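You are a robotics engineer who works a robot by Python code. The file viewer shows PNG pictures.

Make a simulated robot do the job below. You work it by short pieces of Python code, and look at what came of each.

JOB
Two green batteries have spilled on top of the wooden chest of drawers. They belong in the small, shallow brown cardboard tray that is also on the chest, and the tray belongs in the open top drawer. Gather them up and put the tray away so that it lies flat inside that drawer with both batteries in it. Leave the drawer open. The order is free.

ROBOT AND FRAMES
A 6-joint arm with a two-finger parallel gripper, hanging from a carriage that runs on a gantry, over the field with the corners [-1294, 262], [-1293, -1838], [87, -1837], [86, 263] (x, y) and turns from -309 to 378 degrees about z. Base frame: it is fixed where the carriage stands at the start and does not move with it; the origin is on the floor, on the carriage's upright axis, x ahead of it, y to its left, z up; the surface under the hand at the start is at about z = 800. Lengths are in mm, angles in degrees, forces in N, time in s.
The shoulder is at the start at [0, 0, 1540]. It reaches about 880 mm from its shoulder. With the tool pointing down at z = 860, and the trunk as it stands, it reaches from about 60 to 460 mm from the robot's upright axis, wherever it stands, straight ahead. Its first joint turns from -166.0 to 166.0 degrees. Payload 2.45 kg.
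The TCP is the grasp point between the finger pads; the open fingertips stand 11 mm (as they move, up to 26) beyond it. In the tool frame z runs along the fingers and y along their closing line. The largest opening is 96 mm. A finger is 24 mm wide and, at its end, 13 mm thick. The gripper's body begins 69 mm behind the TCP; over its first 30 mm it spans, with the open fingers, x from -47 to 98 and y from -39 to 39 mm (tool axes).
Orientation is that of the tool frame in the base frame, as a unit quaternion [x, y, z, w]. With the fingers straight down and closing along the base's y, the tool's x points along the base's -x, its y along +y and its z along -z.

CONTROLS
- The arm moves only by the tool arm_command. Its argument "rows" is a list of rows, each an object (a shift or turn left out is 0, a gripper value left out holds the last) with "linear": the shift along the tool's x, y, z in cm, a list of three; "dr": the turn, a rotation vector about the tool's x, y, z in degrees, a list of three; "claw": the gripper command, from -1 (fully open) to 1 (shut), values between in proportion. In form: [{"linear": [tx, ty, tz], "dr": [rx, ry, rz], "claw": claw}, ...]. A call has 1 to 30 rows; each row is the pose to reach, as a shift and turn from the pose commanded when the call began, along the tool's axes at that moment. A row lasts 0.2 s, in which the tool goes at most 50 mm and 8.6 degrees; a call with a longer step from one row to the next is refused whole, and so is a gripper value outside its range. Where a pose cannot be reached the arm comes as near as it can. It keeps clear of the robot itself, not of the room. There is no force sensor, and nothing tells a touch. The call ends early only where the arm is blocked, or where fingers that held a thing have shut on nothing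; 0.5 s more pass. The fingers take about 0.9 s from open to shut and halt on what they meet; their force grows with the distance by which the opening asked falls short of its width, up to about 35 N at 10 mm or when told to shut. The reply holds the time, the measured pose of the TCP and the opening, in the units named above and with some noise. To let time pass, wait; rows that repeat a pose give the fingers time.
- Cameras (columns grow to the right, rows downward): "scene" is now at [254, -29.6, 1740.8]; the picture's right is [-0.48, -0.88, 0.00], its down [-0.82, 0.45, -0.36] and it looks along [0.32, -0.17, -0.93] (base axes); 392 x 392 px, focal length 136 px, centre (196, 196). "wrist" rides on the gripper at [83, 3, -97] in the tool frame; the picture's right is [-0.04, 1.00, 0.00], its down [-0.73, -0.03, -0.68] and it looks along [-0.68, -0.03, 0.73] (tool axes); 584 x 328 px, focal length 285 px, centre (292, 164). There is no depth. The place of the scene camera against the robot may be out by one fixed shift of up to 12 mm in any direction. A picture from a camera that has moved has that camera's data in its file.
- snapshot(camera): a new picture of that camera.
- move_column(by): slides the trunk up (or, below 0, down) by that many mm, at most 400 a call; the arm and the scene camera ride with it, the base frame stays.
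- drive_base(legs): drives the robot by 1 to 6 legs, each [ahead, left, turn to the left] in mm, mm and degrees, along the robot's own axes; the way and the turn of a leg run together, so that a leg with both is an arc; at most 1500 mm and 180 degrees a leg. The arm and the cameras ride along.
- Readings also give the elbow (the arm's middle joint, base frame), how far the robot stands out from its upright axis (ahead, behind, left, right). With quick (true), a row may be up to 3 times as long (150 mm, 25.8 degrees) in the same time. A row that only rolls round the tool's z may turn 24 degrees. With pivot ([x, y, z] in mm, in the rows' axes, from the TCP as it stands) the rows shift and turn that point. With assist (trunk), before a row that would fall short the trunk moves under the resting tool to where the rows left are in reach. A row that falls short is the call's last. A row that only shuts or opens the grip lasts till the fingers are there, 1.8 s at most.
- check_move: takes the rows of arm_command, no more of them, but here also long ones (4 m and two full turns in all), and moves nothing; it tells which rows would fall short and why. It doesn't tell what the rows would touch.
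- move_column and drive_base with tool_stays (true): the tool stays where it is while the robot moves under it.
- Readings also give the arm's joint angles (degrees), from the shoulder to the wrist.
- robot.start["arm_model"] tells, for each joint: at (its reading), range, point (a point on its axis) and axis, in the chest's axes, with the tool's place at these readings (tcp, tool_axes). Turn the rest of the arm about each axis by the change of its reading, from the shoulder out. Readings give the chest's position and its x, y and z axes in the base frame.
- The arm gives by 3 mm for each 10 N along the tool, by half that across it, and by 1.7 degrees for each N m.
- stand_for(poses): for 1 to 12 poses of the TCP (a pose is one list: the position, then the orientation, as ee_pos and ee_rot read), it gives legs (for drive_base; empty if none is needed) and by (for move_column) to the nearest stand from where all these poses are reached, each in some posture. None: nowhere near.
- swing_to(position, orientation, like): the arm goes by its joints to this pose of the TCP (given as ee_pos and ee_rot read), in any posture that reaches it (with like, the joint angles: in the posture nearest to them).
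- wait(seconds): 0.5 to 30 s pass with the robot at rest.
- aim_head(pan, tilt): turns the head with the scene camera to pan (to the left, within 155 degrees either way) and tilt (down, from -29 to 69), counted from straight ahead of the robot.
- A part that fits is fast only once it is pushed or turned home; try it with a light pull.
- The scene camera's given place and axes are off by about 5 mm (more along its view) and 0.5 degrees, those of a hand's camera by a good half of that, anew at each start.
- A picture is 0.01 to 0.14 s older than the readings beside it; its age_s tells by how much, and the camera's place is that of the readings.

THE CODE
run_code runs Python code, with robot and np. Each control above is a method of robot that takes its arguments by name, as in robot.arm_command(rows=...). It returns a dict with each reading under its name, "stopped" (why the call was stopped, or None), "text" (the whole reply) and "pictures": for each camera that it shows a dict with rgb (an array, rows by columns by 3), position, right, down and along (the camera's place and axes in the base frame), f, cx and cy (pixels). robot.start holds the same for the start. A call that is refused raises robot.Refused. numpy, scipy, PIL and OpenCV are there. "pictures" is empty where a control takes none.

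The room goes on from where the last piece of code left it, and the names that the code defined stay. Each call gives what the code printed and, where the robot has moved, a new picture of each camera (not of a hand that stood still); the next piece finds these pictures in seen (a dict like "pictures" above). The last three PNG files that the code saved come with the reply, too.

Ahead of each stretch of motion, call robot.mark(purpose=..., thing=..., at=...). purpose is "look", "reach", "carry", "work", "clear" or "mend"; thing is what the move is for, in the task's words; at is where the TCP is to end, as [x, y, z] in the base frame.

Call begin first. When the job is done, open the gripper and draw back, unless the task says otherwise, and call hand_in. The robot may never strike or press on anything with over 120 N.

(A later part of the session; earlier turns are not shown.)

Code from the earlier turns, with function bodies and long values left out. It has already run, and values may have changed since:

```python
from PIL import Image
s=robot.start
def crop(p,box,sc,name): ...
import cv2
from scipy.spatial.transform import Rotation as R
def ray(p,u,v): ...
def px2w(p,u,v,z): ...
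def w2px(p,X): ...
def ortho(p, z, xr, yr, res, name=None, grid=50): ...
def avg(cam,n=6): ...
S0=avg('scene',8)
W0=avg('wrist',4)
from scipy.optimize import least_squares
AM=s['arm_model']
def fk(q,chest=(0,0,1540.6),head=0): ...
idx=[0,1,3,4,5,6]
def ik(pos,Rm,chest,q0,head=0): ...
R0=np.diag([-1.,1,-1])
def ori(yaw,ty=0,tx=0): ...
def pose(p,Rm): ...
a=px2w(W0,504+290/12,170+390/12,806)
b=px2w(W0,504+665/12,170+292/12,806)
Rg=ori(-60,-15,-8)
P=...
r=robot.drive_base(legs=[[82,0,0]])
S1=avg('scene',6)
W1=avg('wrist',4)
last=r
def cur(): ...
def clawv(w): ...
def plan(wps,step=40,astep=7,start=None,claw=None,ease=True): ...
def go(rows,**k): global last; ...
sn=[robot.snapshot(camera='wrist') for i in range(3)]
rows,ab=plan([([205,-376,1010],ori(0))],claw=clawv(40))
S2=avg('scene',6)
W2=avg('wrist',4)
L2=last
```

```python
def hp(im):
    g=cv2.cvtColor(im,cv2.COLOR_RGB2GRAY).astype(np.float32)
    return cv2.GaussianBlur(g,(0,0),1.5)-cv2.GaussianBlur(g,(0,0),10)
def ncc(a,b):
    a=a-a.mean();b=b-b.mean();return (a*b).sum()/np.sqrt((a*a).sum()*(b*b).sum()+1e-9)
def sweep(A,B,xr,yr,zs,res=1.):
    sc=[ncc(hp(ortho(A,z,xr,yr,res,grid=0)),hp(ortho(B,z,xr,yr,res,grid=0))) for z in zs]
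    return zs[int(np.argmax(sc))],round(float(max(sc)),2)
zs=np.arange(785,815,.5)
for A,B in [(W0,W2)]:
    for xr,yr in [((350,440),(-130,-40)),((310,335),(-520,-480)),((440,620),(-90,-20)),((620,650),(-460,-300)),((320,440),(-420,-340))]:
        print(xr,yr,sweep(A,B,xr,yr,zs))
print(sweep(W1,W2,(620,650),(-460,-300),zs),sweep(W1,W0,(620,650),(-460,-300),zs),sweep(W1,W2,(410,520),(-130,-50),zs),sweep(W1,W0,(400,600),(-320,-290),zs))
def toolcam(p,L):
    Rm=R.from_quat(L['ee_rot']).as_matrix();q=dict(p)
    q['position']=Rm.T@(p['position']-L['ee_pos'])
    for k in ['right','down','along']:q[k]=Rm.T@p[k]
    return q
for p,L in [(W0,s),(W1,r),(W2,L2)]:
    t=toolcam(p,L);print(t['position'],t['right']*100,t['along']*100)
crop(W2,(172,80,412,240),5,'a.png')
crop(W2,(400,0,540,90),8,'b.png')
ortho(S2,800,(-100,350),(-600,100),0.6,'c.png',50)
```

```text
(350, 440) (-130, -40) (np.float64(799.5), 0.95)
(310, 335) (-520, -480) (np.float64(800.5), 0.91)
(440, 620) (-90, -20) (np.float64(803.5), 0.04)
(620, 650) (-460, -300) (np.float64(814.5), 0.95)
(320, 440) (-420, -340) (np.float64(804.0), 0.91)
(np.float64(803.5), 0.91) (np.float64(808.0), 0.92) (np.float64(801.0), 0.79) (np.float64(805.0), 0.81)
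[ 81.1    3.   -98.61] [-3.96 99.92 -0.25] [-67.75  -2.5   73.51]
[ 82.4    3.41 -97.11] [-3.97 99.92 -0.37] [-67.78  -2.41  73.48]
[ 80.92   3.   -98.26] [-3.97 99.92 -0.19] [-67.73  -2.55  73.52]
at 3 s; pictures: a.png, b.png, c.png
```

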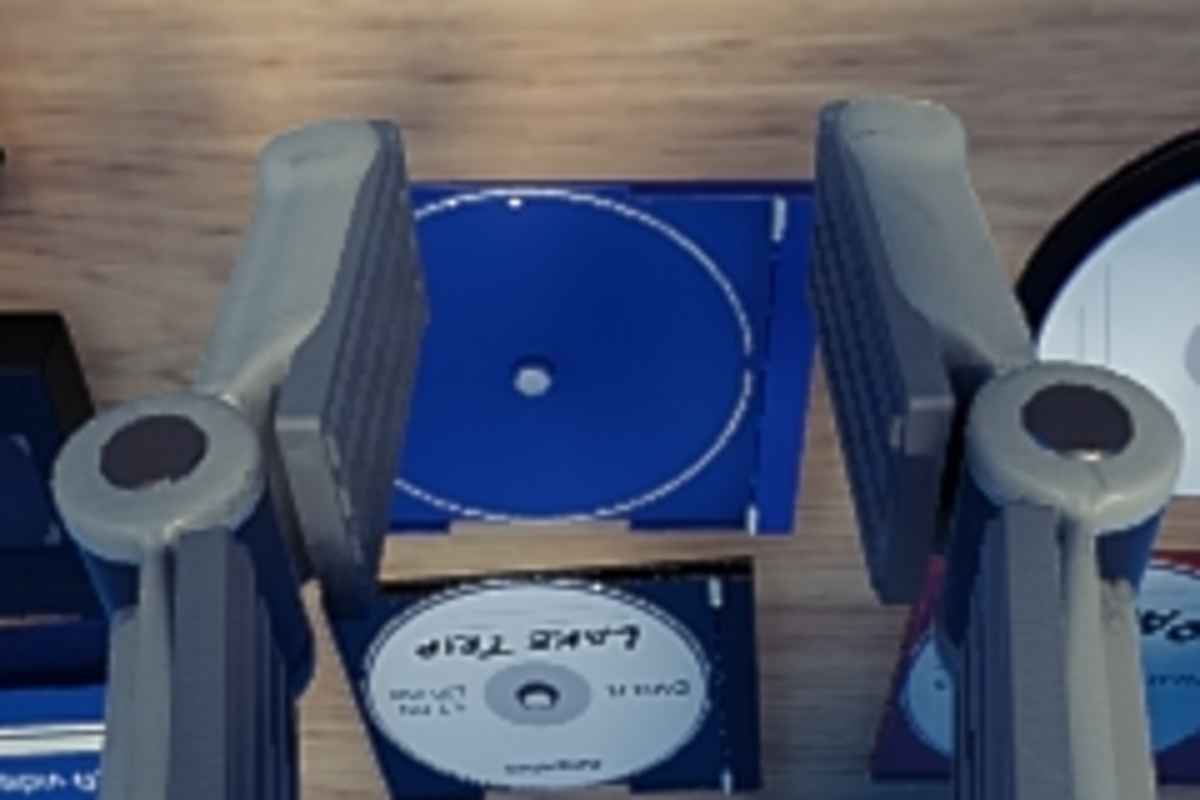

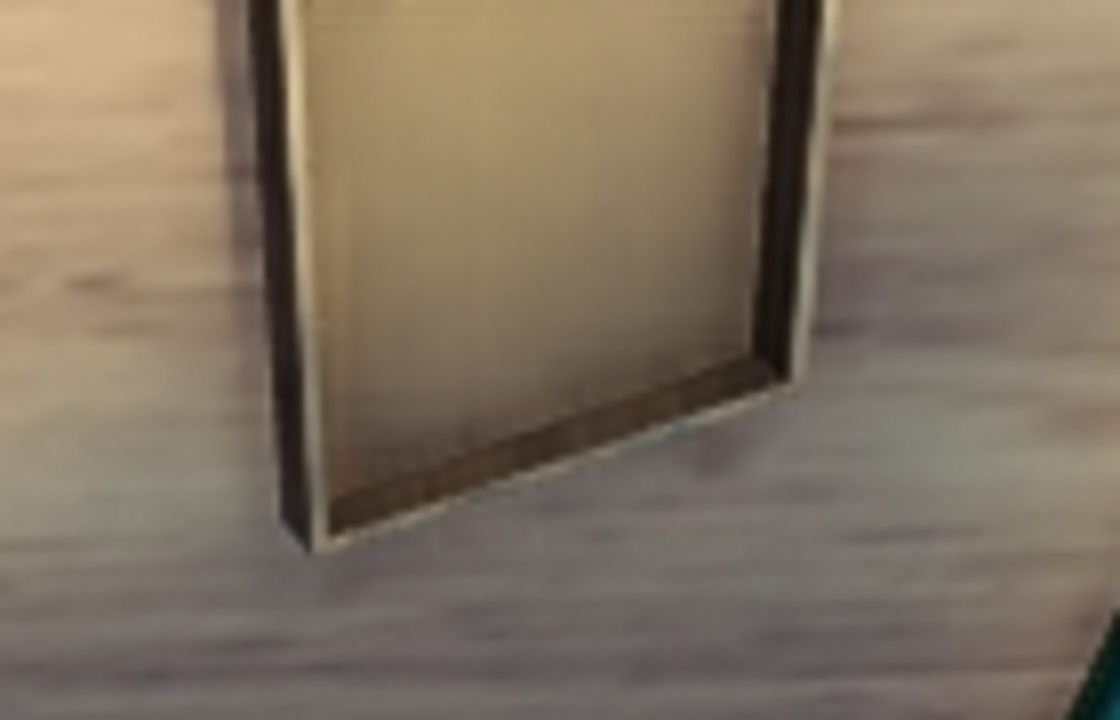

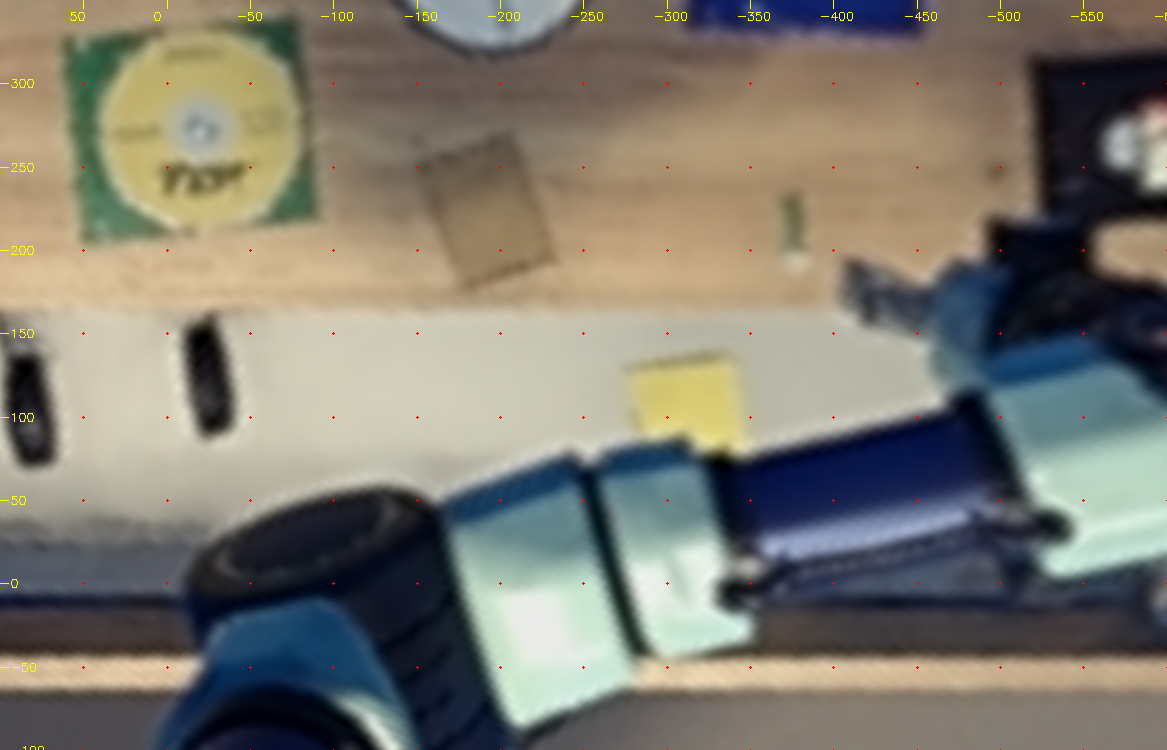

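```python
t=toolcam(W2,L2);t['position']=np.array([82,3.1,-97.7])
def onplane(t,u,v,ax,val):
    o,d=ray(t,u,v);return o+d*(val-o[ax])/d[ax]
for nm,(u,v),sg in [('L tip near',(392,122),-1),('R tip near',(825,103),1),('L tip far',(428,320),-1),('R tip far',(808,300),1),('L base near',(322,420),-1),('R base near',(908,398),1),('L base far',(372,612),-1),('R base far',(878,600),1),('L pin',(153,452),-1),('R pin',(1077,418),1)]:
    u=172+u/5;v=80+v/5
    print(nm,onplane(t,u,v,1,sg*20.15),onplane(t,u,v,0,-12 if 'far' in nm else 12))
print(px2w(W2,282,40,805),px2w(W2,278,3,805))
print('tray',px2w(W2,400+283/8,518/8,800),[px2w(W2,400+315/8,552/8,z) for z in (810,812,814,816)],px2w(W2,400+803/8,380/8,812))
robot.mark(purpose="reach",thing="green battery",at=[211,-387,828])
last=robot.move_column(by=-130);print(last['text'])
W3=avg('wrist',4);S3=avg('scene',6);L3=last
ortho(W3,805,(150,300),(-460,-310),0.2,'a.png',10)
```

```text
L tip near [  8.91 -20.15  26.02] [ 12.   -19.17  20.78]
R tip near [18.06 20.15 11.09] [12.   21.77 21.4 ]
L tip far [-18.39 -20.15  28.85] [-12.   -18.67  20.8 ]
R tip far [-4.36 20.15 12.37] [-12.    21.66  22.1 ]
L base near [ 11.3  -20.15 -20.03] [ 12.   -19.92 -20.8 ]
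R base near [ 21.65  20.15 -31.03] [ 12.    22.88 -20.37]
L base far [-12.56 -20.15 -18.56] [-12.   -20.01 -19.03]
R base far [  1.77  20.15 -30.72] [-12.    23.08 -19.22]
L pin [ 35.3  -20.15 -48.31] [ 12.   -31.75 -23.67]
R pin [ 43.89  20.15 -57.05] [ 12.    34.42 -23.04]
[ 230.15 -386.36  805.  ] [ 195.78 -387.98  805.  ]
tray [ 265.55 -217.46  800.  ] [array([ 265.93, -216.66,  810.  ]), array([ 264.96, -217.7 ,  812.  ]), array([ 264.  , -218.75,  814.  ]), array([ 263.04, -219.79,  816.  ])] [ 244.07 -162.3   812.  ]
t: 5.2
ee_pos: [207.0, -376.9, 880.9]
ee_rot: [0.0, 1.0, 0.001, 0.002]
gripper_width: 40.3
joint angles: [71.6, 9.1, 0.0, 94.6, 0.2, -103.5, -71.6]
elbow: [111.8, -87.1, 1069.1]
trunk travel left (down, up): [-444.0, 158.0]
robot x, y, heading: [79.9, -1.3, 0.2]
stands out: [315.0, 94.0, 97.0, 423.0]
chest position: [80.5, 0.7, 1410.0]
chest axes: [[1.0, 0.0, 0.0], [0.0, 1.0, 0.0], [0.0, 0.0, 1.0]]
head pan, tilt: [-28.7, 68.8]
at 5 s; pictures: scene, wrist, a.png
```

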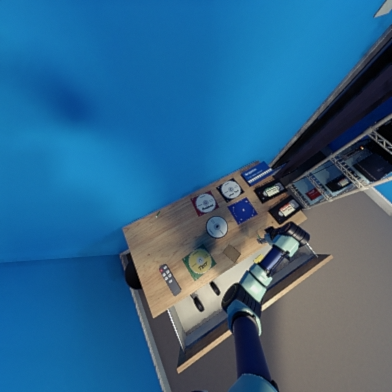

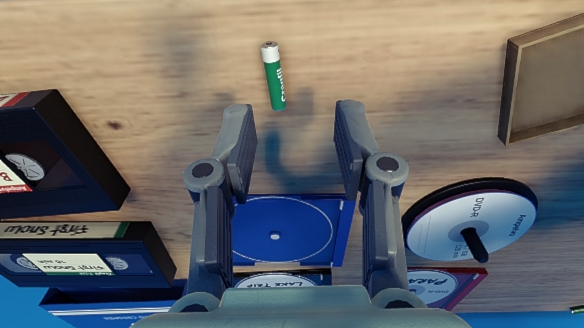

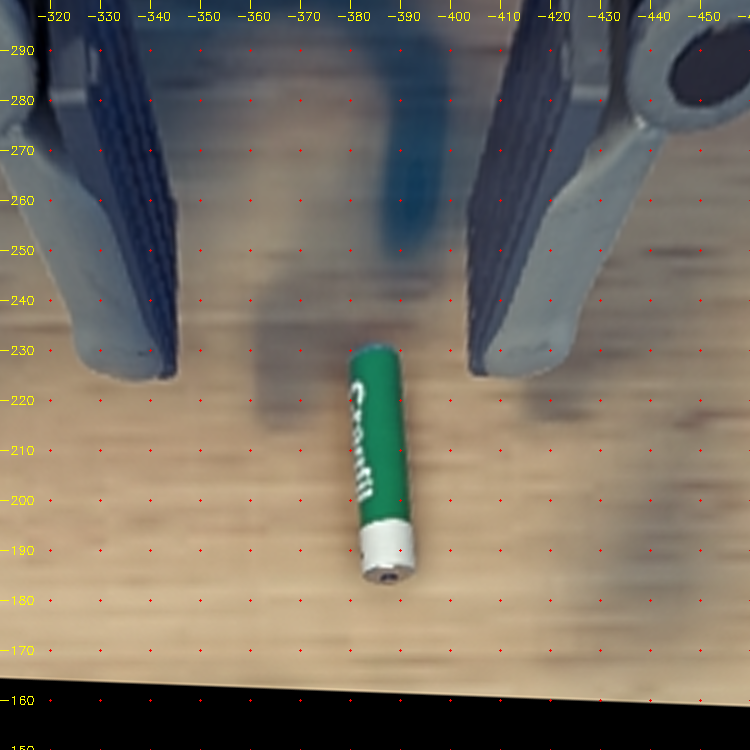

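```python
for xr,yr in [((200,290),(-530,-470)),((200,300),(-310,-250)),((275,310),(-300,-180))]:
    print(sweep(W2,W3,xr,yr,zs,0.5))
a=Image.fromarray(W0['rgb']).crop((70,90,270,328)).resize((800,952),Image.BICUBIC)
b=Image.fromarray(W0['rgb']).crop((330,90,530,328)).resize((800,952),Image.BICUBIC)
c=Image.new('RGB',(1600,952));c.paste(a,(0,0));c.paste(b,(800,0))
t['position']=np.array([82,1.7,-97.7]);TC=dict(t)
im=np.array(c)
for sg,off in [(-1,70),(1,130)]:
    pts=[[12,sg*48,11],[-12,sg*48,11],[-12,sg*48,-33],[12,sg*48,-33],[12,sg*48,11],[12,sg*61,11]]
    uv=(w2px(t,pts)-[off,90])*4
    cv2.polylines(im,[uv.astype(np.int32)],False,(255,255,0),1)
Image.fromarray(im).save('a.png')
im=np.array(Image.fromarray(W3['rgb']).crop((172,80,412,240)).resize((1200,800),Image.BICUBIC))
for sg in (-1,1):
    pts=[[12,sg*20.15,25.5],[-12,sg*20.15,25.5],[-12,sg*20.15,-18.5],[12,sg*20.15,-18.5],[12,sg*20.15,25.5],[12,sg*33,25.5]]
    uv=(w2px(t,pts)-[172,80])*5
    cv2.polylines(im,[uv.astype(np.int32)],False,(255,255,0),1)
Image.fromarray(im).save('b.png')
for x in (10,12,14):
    print(x,[onplane(t,u,v,0,x) for u,v in [(109,204),(487.5,193),(202.6,170.4),(387.4,163.6),(195,309),(400,306)]])
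```

```text
(np.float64(795.0), 0.97)
(np.float64(797.0), 0.35)
(np.float64(796.0), 0.41)
10 [array([ 10.  , -62.26, -36.52]), array([ 10.  ,  62.3 , -36.25]), array([ 10.  , -34.14, -21.56]), array([ 10.  ,  33.91, -20.9 ]), array([ 10.  , -24.73, -70.52]), array([ 10.  ,  24.67, -70.67])]
12 [array([ 12.  , -60.48, -38.22]), array([ 12.  ,  60.62, -37.96]), array([ 12.  , -33.15, -23.67]), array([ 12.  ,  33.02, -23.04]), array([ 12.  , -23.99, -71.28]), array([ 12.  ,  24.03, -71.42])]
14 [array([ 14.  , -58.7 , -39.92]), array([ 14.  ,  58.93, -39.66]), array([ 14.  , -32.15, -25.79]), array([ 14.  ,  32.12, -25.17]), array([ 14.  , -23.26, -72.03]), array([ 14.  ,  23.39, -72.17])]
at 5 s; pictures: a.png, b.png
```

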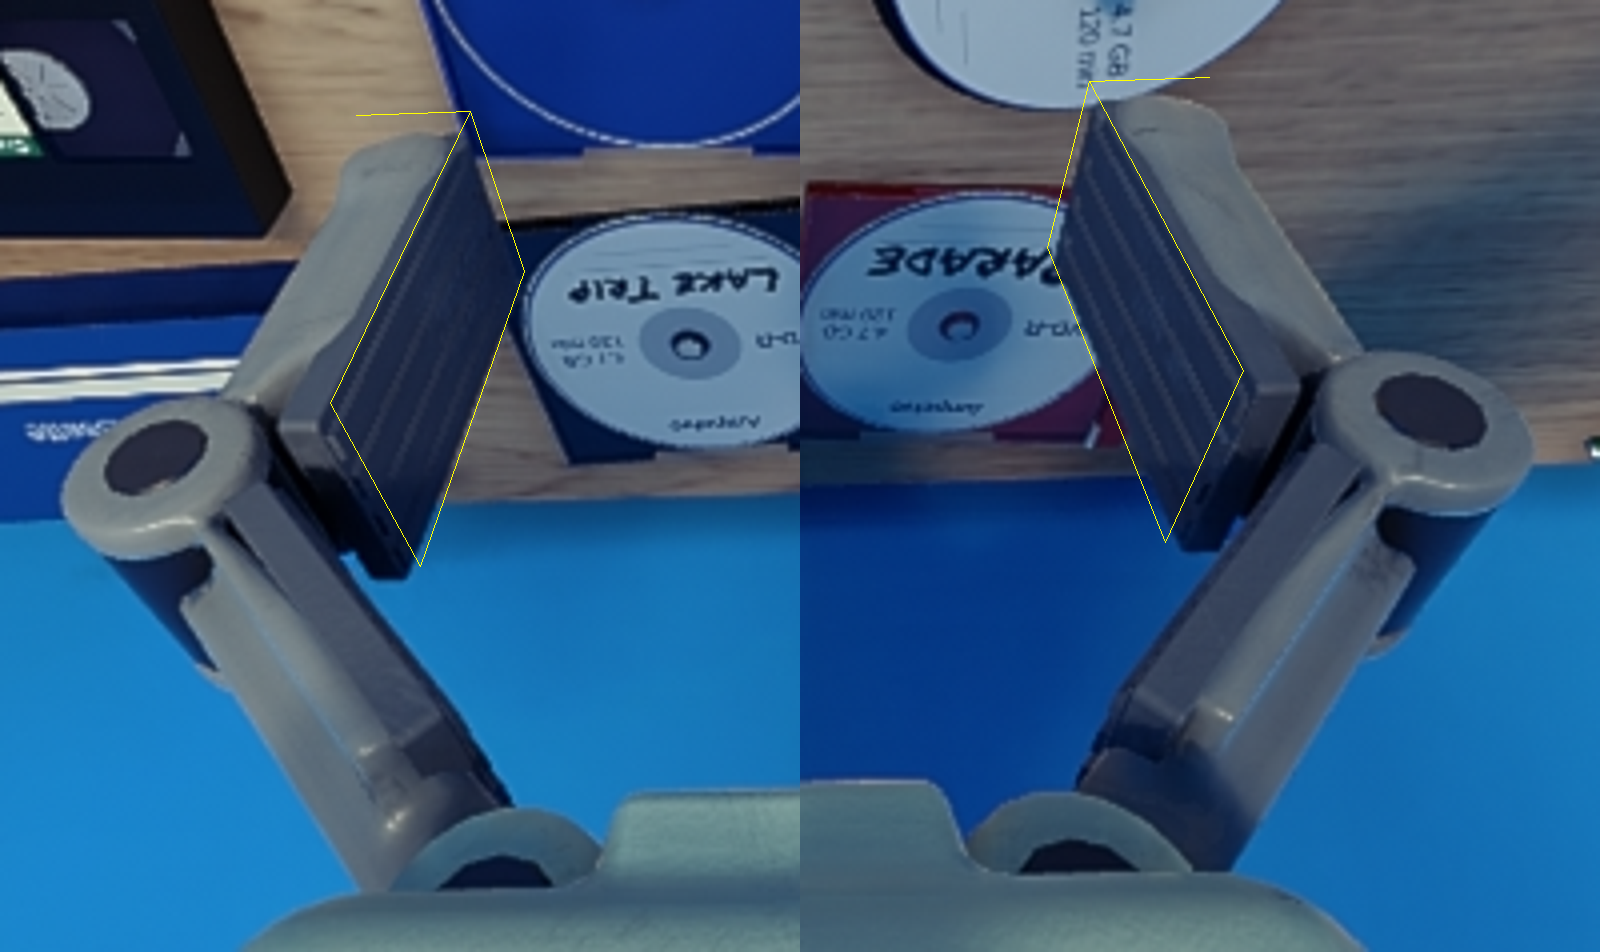

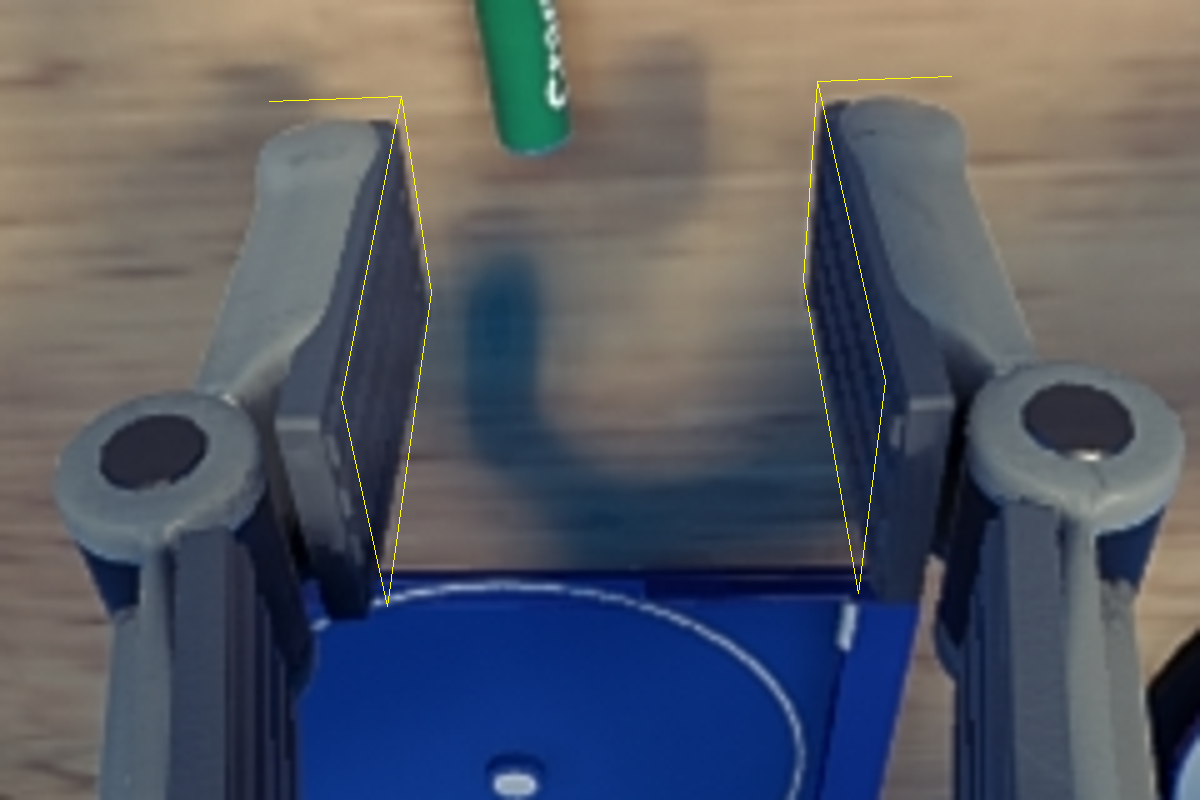

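```python
from scipy.optimize import minimize
def tip(w): return 26.3-52+np.sqrt(52**2-(w/2-11)**2)
def camat(p,pos,Rm):
    q=dict(p);q['position']=np.array(pos)+Rm@TC['position']
    for k in ['right','down','along']:q[k]=Rm@TC[k]
    return q
def fitz(A,B,regs,z0=800,res=1.):
    def f(x):
        Bq=dict(B);Bq['position']=B['position']+[x[1],x[2],0]
        return -np.mean([ncc(hp(ortho(A,z0+x[0],xr,yr,res,grid=0)),hp(ortho(Bq,z0+x[0],xr,yr,res,grid=0))) for xr,yr in regs])
    r=minimize(f,[0,0,0],method='Nelder-Mead',options=dict(initial_simplex=np.r_[np.zeros((1,3)),np.eye(3)*2],xatol=.02,fatol=1e-5))
    return z0+r.x[0],r.x[1:],-r.fun
A=camat(W2,[205.3,-376,1010.5],ori(0));B=camat(W3,[205.3,-376,880.5],ori(0))
regs=[((200,290),(-525,-470)),((205,300),(-310,-250)),((275,305),(-300,-180)),((340,440),(-390,-360)),((625,645),(-450,-350))]
print(fitz(A,B,regs[:3]),[sweep(A,B,*g,zs) for g in regs])
print(W2['position'],W3['position'],A['position'],B['position'])
for Q in (W3,B):
    print(px2w(Q,269.3,44.5,805.25),px2w(Q,279.3,110.5,810.5))
```

```text
(np.float64(804.1589880450857), array([ 0.84, -1.82]), np.float64(0.5890806317329407)) [(np.float64(801.5), 0.82), (np.float64(806.0), 0.52), (np.float64(813.0), 0.48), (np.float64(805.0), 0.95), (np.float64(804.5), 0.82)]
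[ 122.5 -371.8 1107.8] [ 122.2 -371.5  977.6] [ 123.3 -374.3 1108.2] [ 123.3 -374.3  978.2]
[ 184.96 -387.58  805.25] [ 227.33 -384.37  810.5 ]
[ 185.51 -389.96  805.25] [ 227.9 -386.8  810.5]
at 5 s; pictures: none, as the robot has not moved
```

```python
def fingermask(w):
    m=np.zeros((328,584),np.uint8)
    for sg in (-1,1):
        e=tip(w)
        for pts in ([[x,sg*y,z] for x in (-16,14) for y in (w/2-2,w/2+24) for z in (e+1,e-58)],
                    [[x,sg*y,z] for x in (-16,14) for y,z in ((w/2+3,e-49),(w/2+25,e-49),(12,-75),(38,-75))]):
            cv2.fillConvexPoly(m,cv2.convexHull(w2px(TC,pts).astype(np.int32)),255)
    m[280:]=255
    return m
def corr(p):
    # wrist picture with the sideways mount error taken out
    q=dict(p);M=np.stack([p[k] for k in ('right','down','along')],1)@np.stack([TC[k] for k in ('right','down','along')],0)
    q['position']=p['position']+M@np.array([0,-1.4,0]);q['Rt']=M;q['tcp']=q['position']-M@TC['position']
    return q
def BA(views,ws,xr=(165,632),yr=(-530,290),z0=800,excl=[],th=.75,hs=14):
    O=[];V=[]
    for p,w in zip(views,ws):
        g=cv2.cvtColor(ortho(p,z0,xr,yr,1,grid=0),cv2.COLOR_RGB2GRAY).astype(np.float32);g=np.log(g+10)
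        O.append(cv2.GaussianBlur(g,(0,0),1.2)-cv2.GaussianBlur(g,(0,0),4))
        q=dict(p);q['rgb']=np.repeat((255-fingermask(w))[...,None],3,2)
        V.append(ortho(q,z0,xr,yr,1,grid=0)[...,0]>250)
    tr=[];sr=7
    for i in range(hs+sr,O[0].shape[0]-hs-sr,12):
        for j in range(hs+sr,O[0].shape[1]-hs-sr,12):
            x,y=xr[1]-i,yr[1]-j
            if any(a-hs<x<b+hs and c-hs<y<d+hs for a,b,c,d in excl):continue
            vs=[k for k in range(len(O)) if V[k][i-hs-3:i+hs+4,j-hs-3:j+hs+4].all()]
            if len(vs)<2:continue
            k0=vs[-1];T=O[k0][i-hs:i+hs+1,j-hs:j+hs+1]
            ob=[(k0,w2px(views[k0],[x,y,z0]))]
            for k in vs[:-1]:
                m=cv2.matchTemplate(O[k][i-hs-sr:i+hs+sr+1,j-hs-sr:j+hs+sr+1],T,cv2.TM_CCOEFF_NORMED)
                a,b=np.unravel_index(m.argmax(),m.shape)
                if m[a,b]<th or a in(0,2*sr) or b in (0,2*sr):continue
                da=.5*(m[a-1,b]-m[a+1,b])/(m[a-1,b]-2*m[a,b]+m[a+1,b]);db=.5*(m[a,b-1]-m[a,b+1])/(m[a,b-1]-2*m[a,b]+m[a,b+1])
                ob.append((k,w2px(views[k],[x-(a+da-sr),y-(b+db-sr),z0])))
            if len(ob)>1:tr.append(ob)
    pairs={}
    for ob in tr:
        for k,uv in ob[1:]:pairs.setdefault((ob[0][0],k),[]).append(np.r_[ob[0][1],uv])
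    pairs={k:np.array(v) for k,v in pairs.items()}
    n=len(views)
    def mk(x):
        out=[]
        for k,p in enumerate(views):
            q=dict(p);Rm=R.from_rotvec(x[1+6*k+3:1+6*k+6],degrees=True).as_matrix()
            q['position']=p['position']+x[1+6*k:4+6*k]
            for kk in ('right','down','along'):q[kk]=Rm@p[kk]
            out.append(q)
        return out
    def bp(p,uv,z):
        d=p['along']+np.outer((uv[:,0]-p['cx'])/p['f'],p['right'])+np.outer((uv[:,1]-p['cy'])/p['f'],p['down'])
        return (p['position']+d*((z-p['position'][2])/d[:,2:]))[:,:2]
    def f(x):
        Q=mk(x);res=[]
        for (a,b),m in pairs.items():
            e=((bp(Q[a],m[:,:2],z0+x[0])-bp(Q[b],m[:,2:],z0+x[0]))/[.4,1.]).ravel()
            res.append(np.sign(e)*np.sqrt(np.log1p(e*e)))
        res.append((x[1:].reshape(n,6)/[.8,.8,.8,.15,.15,.15]).ravel())
        return np.concatenate(res)
    r=least_squares(f,np.zeros(1+6*n))
    print({k:len(v) for k,v in pairs.items()},'z',z0+r.x[0],'sd',np.sqrt(np.linalg.inv(r.jac.T@r.jac)[0,0]));print(r.x[1:].reshape(n,6))
    return z0+r.x[0],mk(r.x)
EX=[(470,625,-292,-128),(470,620,-482,-325),(322,468,-472,-320),(310,455,-272,-132),(205,345,-95,65),(170,275,-245,-150),(195,358,125,190),(180,238,-397,-378),(595,640,45,105)]
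zt,Q=BA([corr(p) for p in (W0,W1,W2,W3)],[96,96,40,40],excl=EX)
```

```text
{(2, 1): 61, (1, 0): 17, (2, 0): 92, (3, 1): 33, (3, 2): 54, (3, 0): 7} z 799.7708874076287 sd 1.2168391436796395
[[-0.07  0.18 -0.56  0.03  0.07  0.03]
 [ 0.04  0.06  0.6  -0.    0.04  0.07]
 [-0.52  0.13 -0.32  0.04  0.02 -0.01]
 [ 0.54 -0.37  0.28  0.02 -0.02 -0.11]]
at 5 s; pictures: none, as the robot has not moved
```

```python
a=px2w(Q[3],269.3,44.5,805.25);b=px2w(Q[3],279.3,110.5,810.5);print(a,b,Q[3]['position']-Q[3]['Rt']@TC['position'])
CMD=(np.array([205.3,-376.0,880.3]),ori(0))
def mv(wps,claw=None,step=40,astep=7,extra=None,chk=False,**k):
    global CMD
    rows,ab=plan(wps,step,astep,start=CMD,claw=claw)
    for c in (extra or []):
        e=dict(rows[-1]);e['claw']=c;rows.append(e)
    tx=robot.check_move(rows=rows)['text']
    if chk or 'every row is in reach' not in tx:
        print(len(rows),tx);return rows,ab
    go(rows,**k);CMD=(np.array(wps[-1][0],float),wps[-1][1])
    p,Rm=cur();print('err',p-CMD[0],R.from_matrix(Rm@CMD[1].T).as_rotvec(degrees=True))
G2=np.array([207.3,-387.4,827.3])
robot.mark(purpose="reach",thing="green battery",at=G2.tolist())
mv([(G2+[0,0,25],ori(4)),(G2,ori(4))],step=20,extra=[1])
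W4=avg('wrist',3);crop(W4,(212,70,372,200),6,'a.png')
```

```text
[ 185.63 -389.44  805.25] [ 228.1  -386.31  810.5 ] [ 205.1  -375.16  880.49]
None t: 7.5
ee_pos: [209.5, -385.5, 828.0]
ee_rot: [-0.033, 0.999, 0.0, -0.001]
gripper_width: 10.1
joint angles: [71.6, 10.7, 0.0, 82.4, -0.2, -93.1, -75.4]
elbow: [113.4, -96.4, 1067.6]
joints allow a turn about the tool's z of: [240.0, -90.0]
trunk travel left (down, up): [-444.0, 158.0]
robot x, y, heading: [79.9, -1.3, 0.2]
stan
err [2.2 1.9 0.7] [-0.    0.11 -0.22]
at 8 s; pictures: scene, wrist, a.png
```

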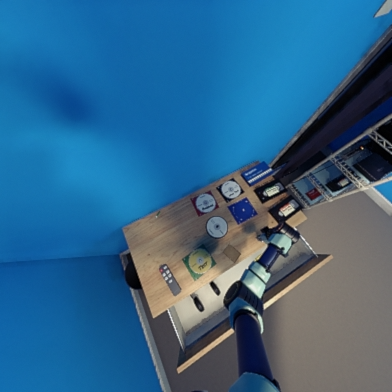

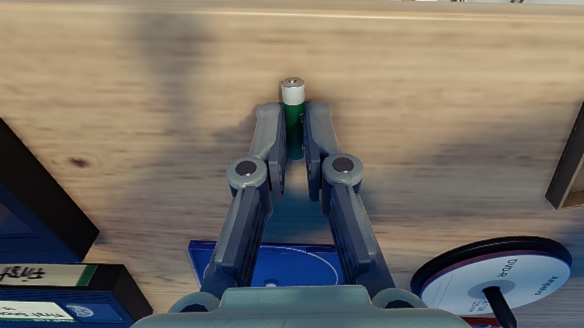

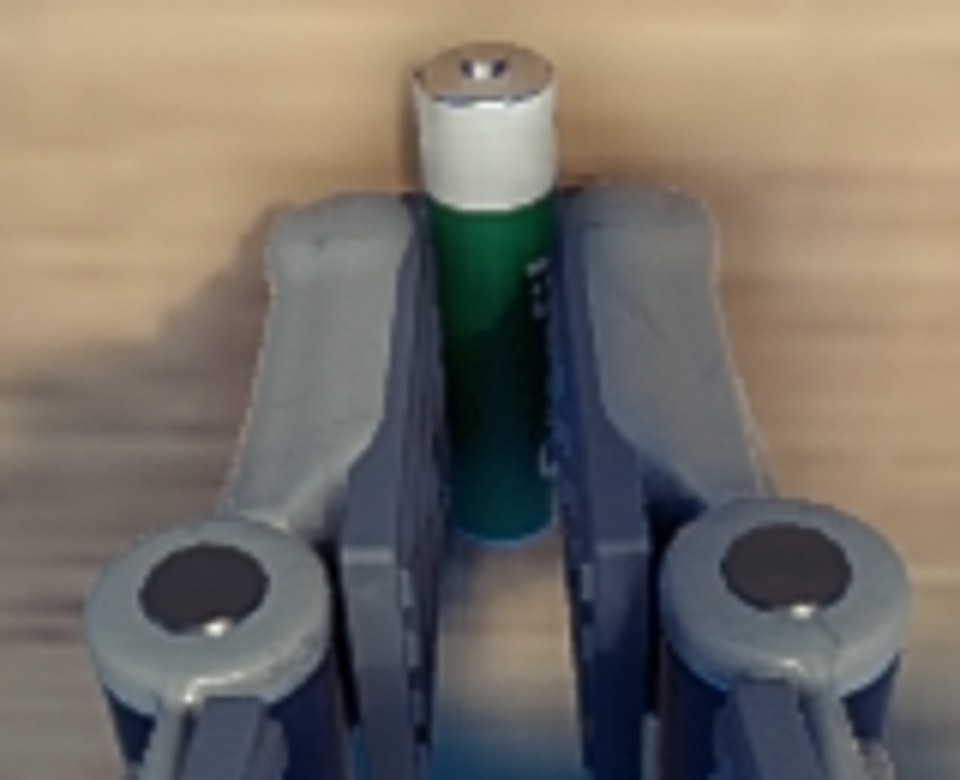

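```python
ty=20.7;u=np.array([np.cos(np.radians(ty)),np.sin(np.radians(ty)),0])
TCEN=np.array([218,-205,0.])
P1=TCEN-14*u
robot.mark(purpose="carry",thing="green battery",at=(P1+[0,0,830]).tolist())
mv([(G2+[0,0,50],ori(4)),(P1+[0,-15,880],ori(ty-90)),(P1+[0,0,862],ori(ty-90))],step=30,astep=8)
W5=corr(avg('wrist',4));L5=last;print(W5['tcp'])
ortho(W5,812,(150,300),(-280,-130),0.2,'a.png',10)
crop(W5,(172,0,412,160),5,'b.png')
```

```text
None t: 10.6
ee_pos: [204.6, -208.7, 861.7]
ee_rot: [0.569, 0.822, 0.001, -0.002]
gripper_width: 10.1
joint angles: [59.2, -15.8, 0.0, 117.2, 0.0, -101.5, 10.1]
elbow: [49.6, 57.2, 1061.3]
joints allow a turn about the tool's z of: [160.0, -180.0]
trunk travel left (down, up): [-444.0, 158.0]
robot x, y, heading: [79.9, -1.3, 0.2]
st
err [-0.3   1.25 -0.3 ] [ 0.22  0.12 -0.08]
[ 205.26 -208.74  861.84]
at 11 s; pictures: scene, wrist, a.png, b.png
```

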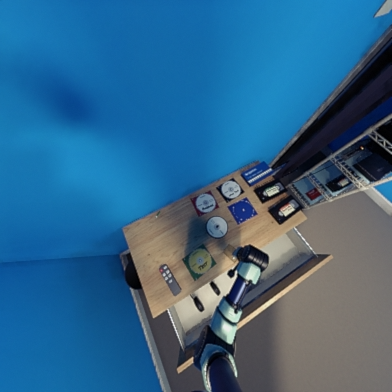

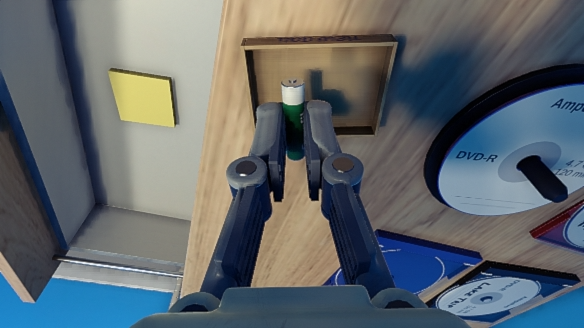

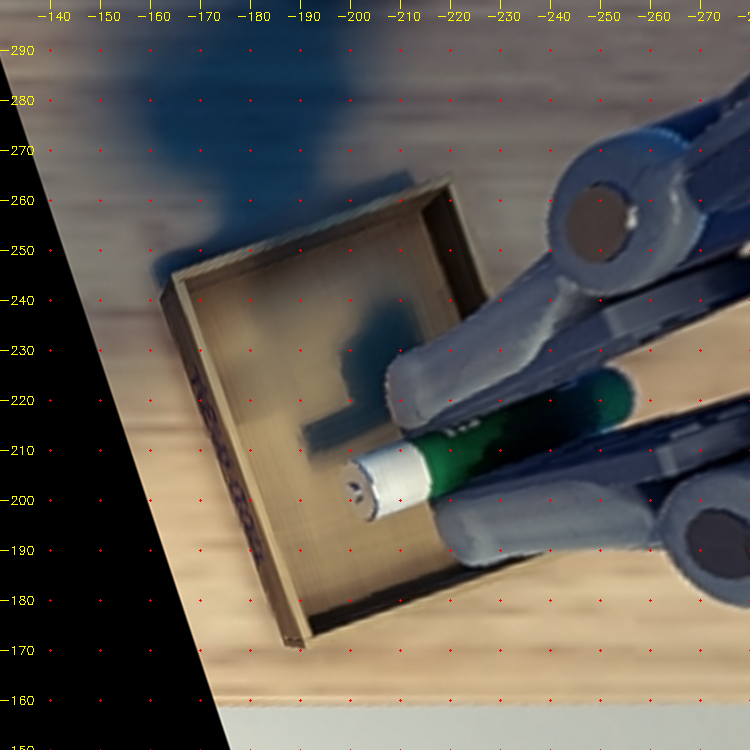

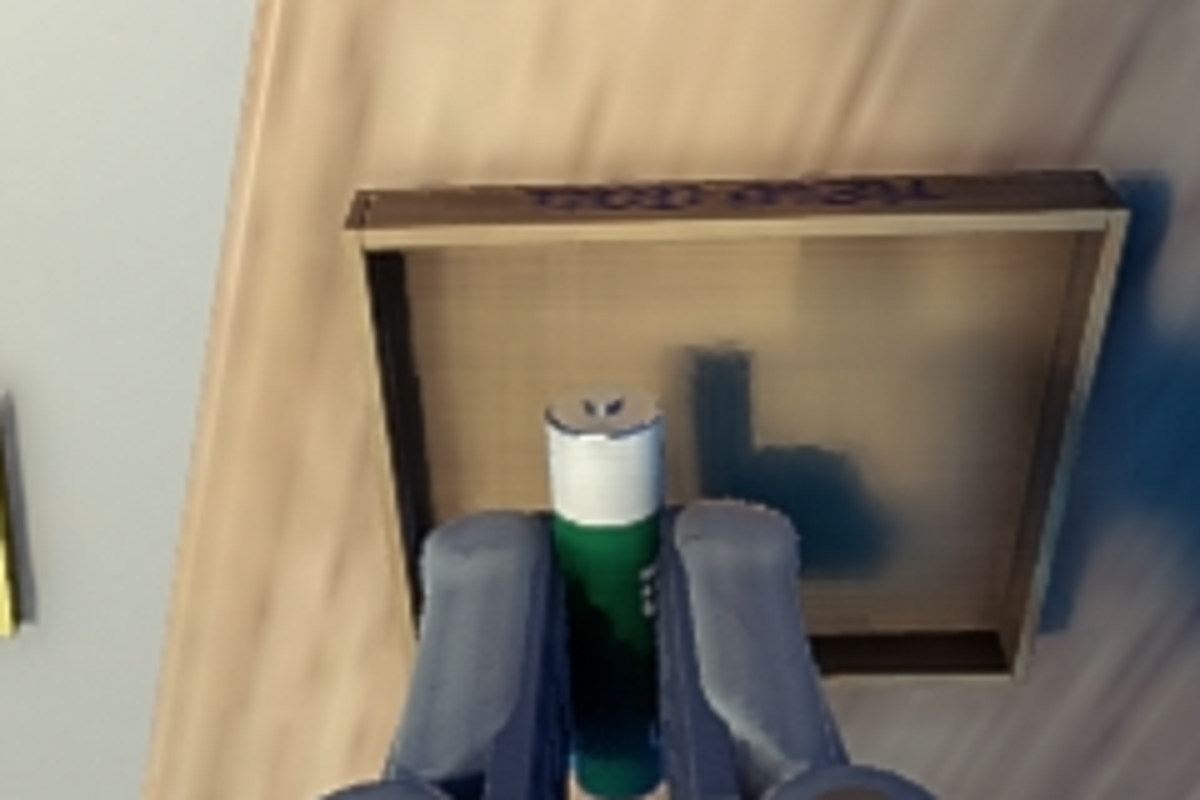

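```python
ty=18.3;u=np.array([np.cos(np.radians(ty)),np.sin(np.radians(ty)),0]);v=np.array([-u[1],u[0],0])
TCEN=np.array([217.4,-204.8,0.])
print(onplane(TC,292.6,82,2,22.3),onplane(TC,295.5,160.5,2,17))
CMD=(CMD[0]+[0.3,1.1,0],CMD[1])
P1=TCEN-14*u-1.5*v+[0,0,830]
robot.mark(purpose="carry",thing="green battery",at=P1.tolist())
mv([(P1,ori(ty-90))],step=15,extra=[1,clawv(15)])
W6=corr(avg('wrist',3));print(W6['tcp'])
crop(W6,(172,30,432,200),5,'a.png')
```

```text
[21.82 -0.19 22.3 ] [-21.18  -0.29  17.  ]
None t: 12.1
ee_pos: [204.5, -210.4, 830.4]
ee_rot: [0.585, 0.811, 0.003, 0.0]
gripper_width: 14.7
joint angles: [59.7, -15.8, 0.0, 111.3, 0.3, -95.6, 11.9]
elbow: [49.6, 57.2, 1061.3]
joints allow a turn about the tool's z of: [160.0, -180.0]
trunk travel left (down, up): [-444.0, 158.0]
robot x, y, heading: [79.9, -1.3, 0.2]
stands
err [-0.08  0.22  0.4 ] [ 0.28 -0.2   0.09]
[ 204.89 -210.53  830.56]
at 12 s; pictures: scene, wrist, a.png
```

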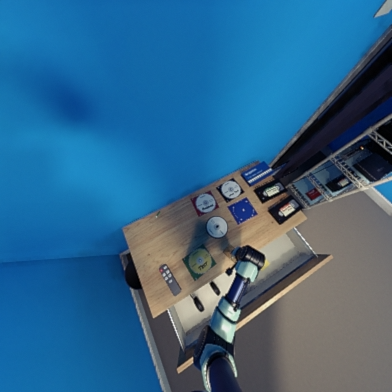

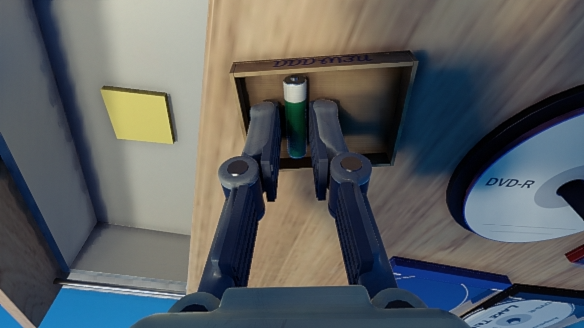

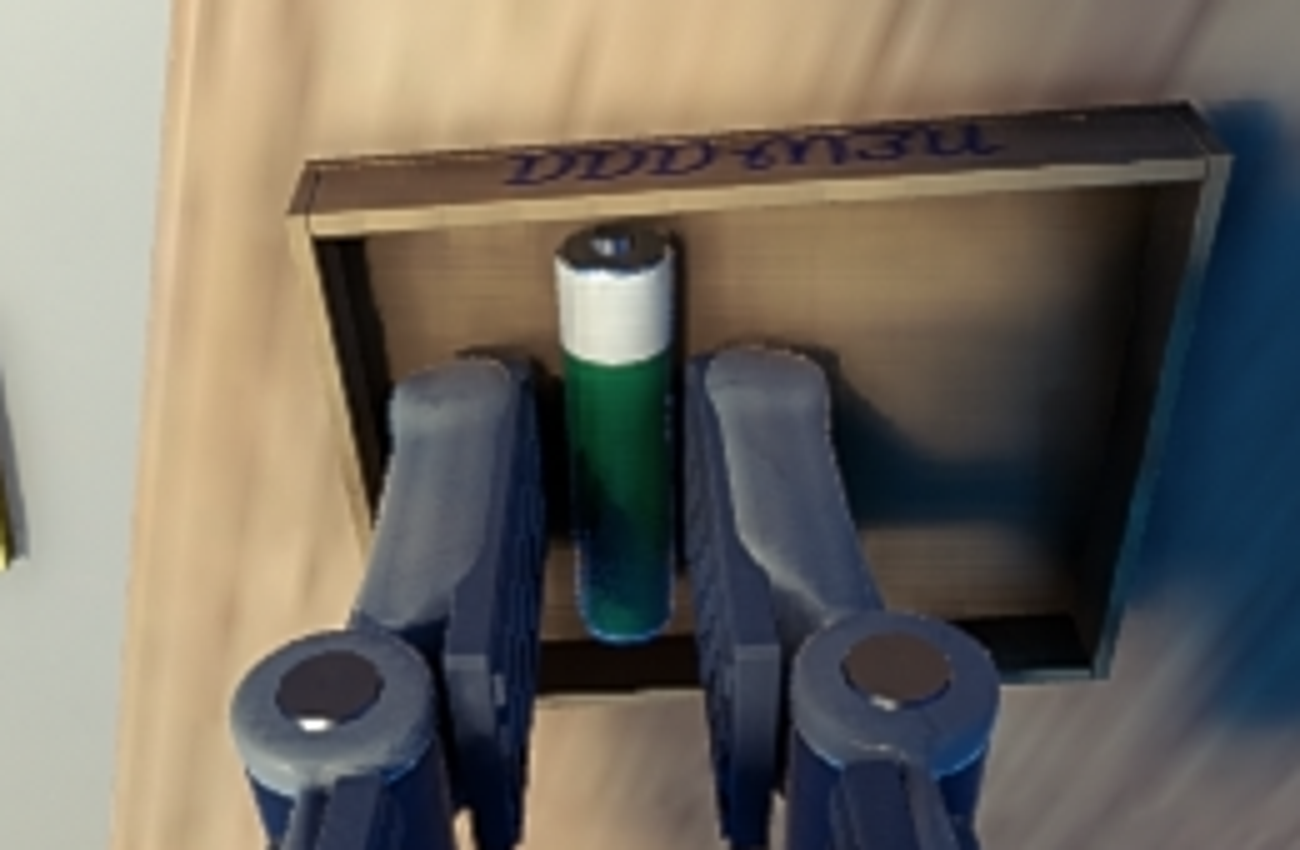

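```python
def mv(wps,claw=None,step=40,astep=7,extra=None,chk=False,clawfrom=0,**k):
    global CMD
    rows,ab=plan(wps,step,astep,start=CMD,claw=claw)
    for rw in rows[:clawfrom]: rw.pop('claw',None)
    for c in (extra or []):
        e=dict(rows[-1]);e['claw']=c;rows.append(e)
    tx=robot.check_move(rows=rows)['text']
    if chk or 'every row is in reach' not in tx:
        print('NOT MOVED',len(rows),tx);print(np.array([a[0] for a in ab]));return
    go(rows,**k);CMD=(np.array(wps[-1][0],float),wps[-1][1])
    p,Rm=cur();print('err',p-CMD[0],R.from_matrix(Rm@CMD[1].T).as_rotvec(degrees=True))
Rg=ori(-65,-18,-3)
B1=np.array([608.5,69,805.25])
off=np.array([3,0,24.5])   # battery centre in the tool frame
G1=B1-Rg@off
print(G1,Rg[:,2],'body corner',G1+Rg@[-47,39,-69],'low tip',G1+Rg@[12,-25,26])
pre=G1+[-8,3,40]
robot.mark(purpose="reach",thing="green battery",at=G1.tolist())
mv([(P1+[0,0,45],CMD[1]),(P1+[10,15,80],CMD[1]),(pre+[-50,-10,35],Rg),(pre,Rg)],claw=clawv(28),clawfrom=3,step=45)
W7=corr(avg('wrist',4));S7=avg('scene',6);L7=last;print(W7['tcp'])
ortho(W7,805.25,(540,690),(0,150),0.2,'a.png',10)
crop(S7,(100,160,220,280),8,'b.png')
```

```text
[605.36  72.74 829.44] [ 0.18 -0.26 -0.95] body corner [646.73  66.24 911.52] low tip [582.65  65.88 799.74]
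None t: 15.4
ee_pos: [595.1, 77.0, 870.0]
ee_rot: [0.534, 0.83, -0.064, 0.147]
gripper_width: 28.0
joint angles: [-15.7, 26.5, 0.0, 64.9, -17.4, -85.9, 81.7]
elbow: [263.7, 49.9, 1111.7]
joints allow a turn about the tool's z of: [90.0, -250.0]
trunk travel left (down, up): [-444.0, 158.0]
robot x, y, heading: [79.9, -1.3, 0.2]
stand
err [-2.26  1.26  0.56] [-0.25 -0.02 -0.06]
[596.18  77.11 869.53]
at 15 s; pictures: scene, wrist, a.png, b.png
```

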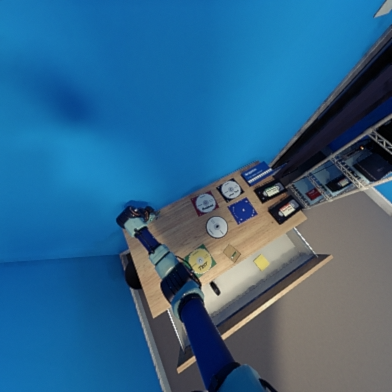

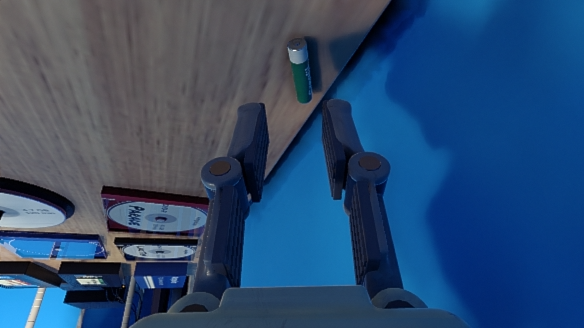

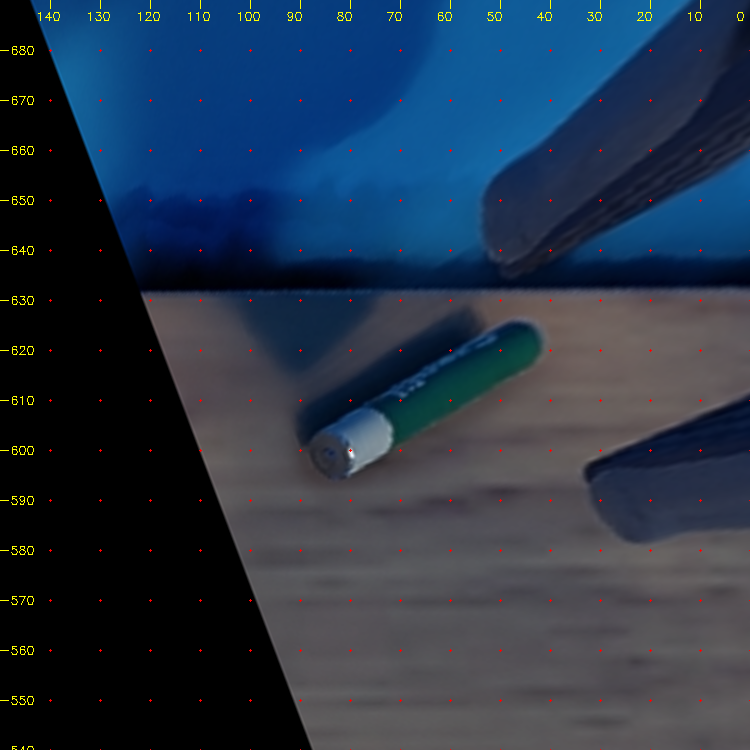

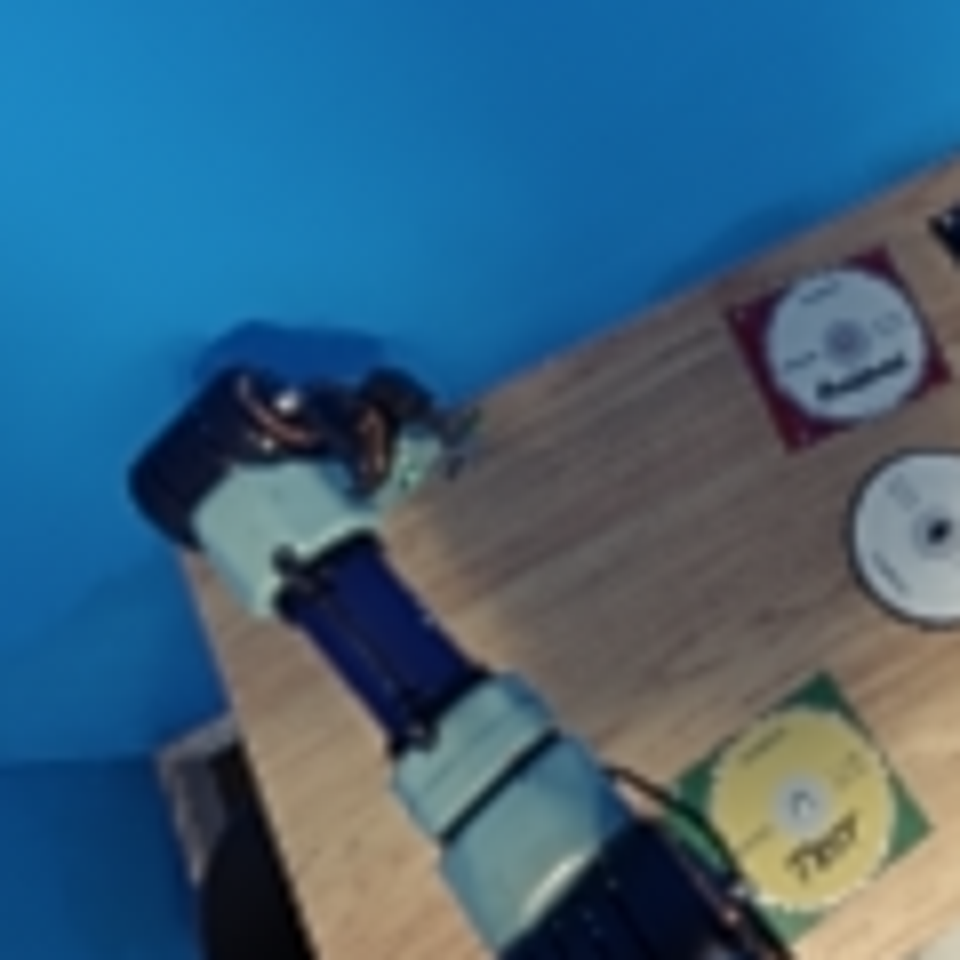

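```python
for z in (940,970,1000): print(px2w(S7,100+385/8,160+368/8,z),px2w(S7,100+410/8,160+374/8,z))
for z in (1020,1060,1100): print(px2w(S7,100+215/8,160+372/8,z))
im=np.array(Image.fromarray(S7['rgb']).crop((110,190,180,245)).resize((70*16,55*16),Image.BICUBIC))
im=np.clip(255*(im/255.)**.7,0,255).astype(np.uint8)
SO=np.array([-3,-10,0.])
Sx=dict(S7);Sx['position']=S7['position']+SO
for z in (-69,-99):
    pts=W7['tcp']+np.array([[-47,-39,z],[-47,39,z],[98,39,z],[98,-39,z]])@W7['Rt'].T
    cv2.polylines(im,[((w2px(Sx,pts)-[110,190])*16).astype(np.int32)],True,(255,255,0),1)
pts=W7['tcp']+np.array([[0,0,26],[0,0,-221]])@W7['Rt'].T
cv2.polylines(im,[((w2px(Sx,pts)-[110,190])*16).astype(np.int32)],True,(255,0,0),1)
Image.fromarray(im).save('a.png')
ortho(Sx,0,(550,800),(500,800),0.4,'b.png',50)
ortho(Sx,650,(-150,300),(-700,300),0.8,'c.png',50)
```

```text
[632.81  86.75 940.  ] [621.38  74.2  940.  ]
[619.47  81.54 970.  ] [608.54  69.56 970.  ]
[ 606.12   76.34 1000.  ] [ 595.7    64.92 1000.  ]
[ 641.06  157.75 1020.  ]
[ 620.29  145.06 1060.  ]
[ 599.53  132.37 1100.  ]
at 15 s; pictures: a.png, b.png, c.png
```

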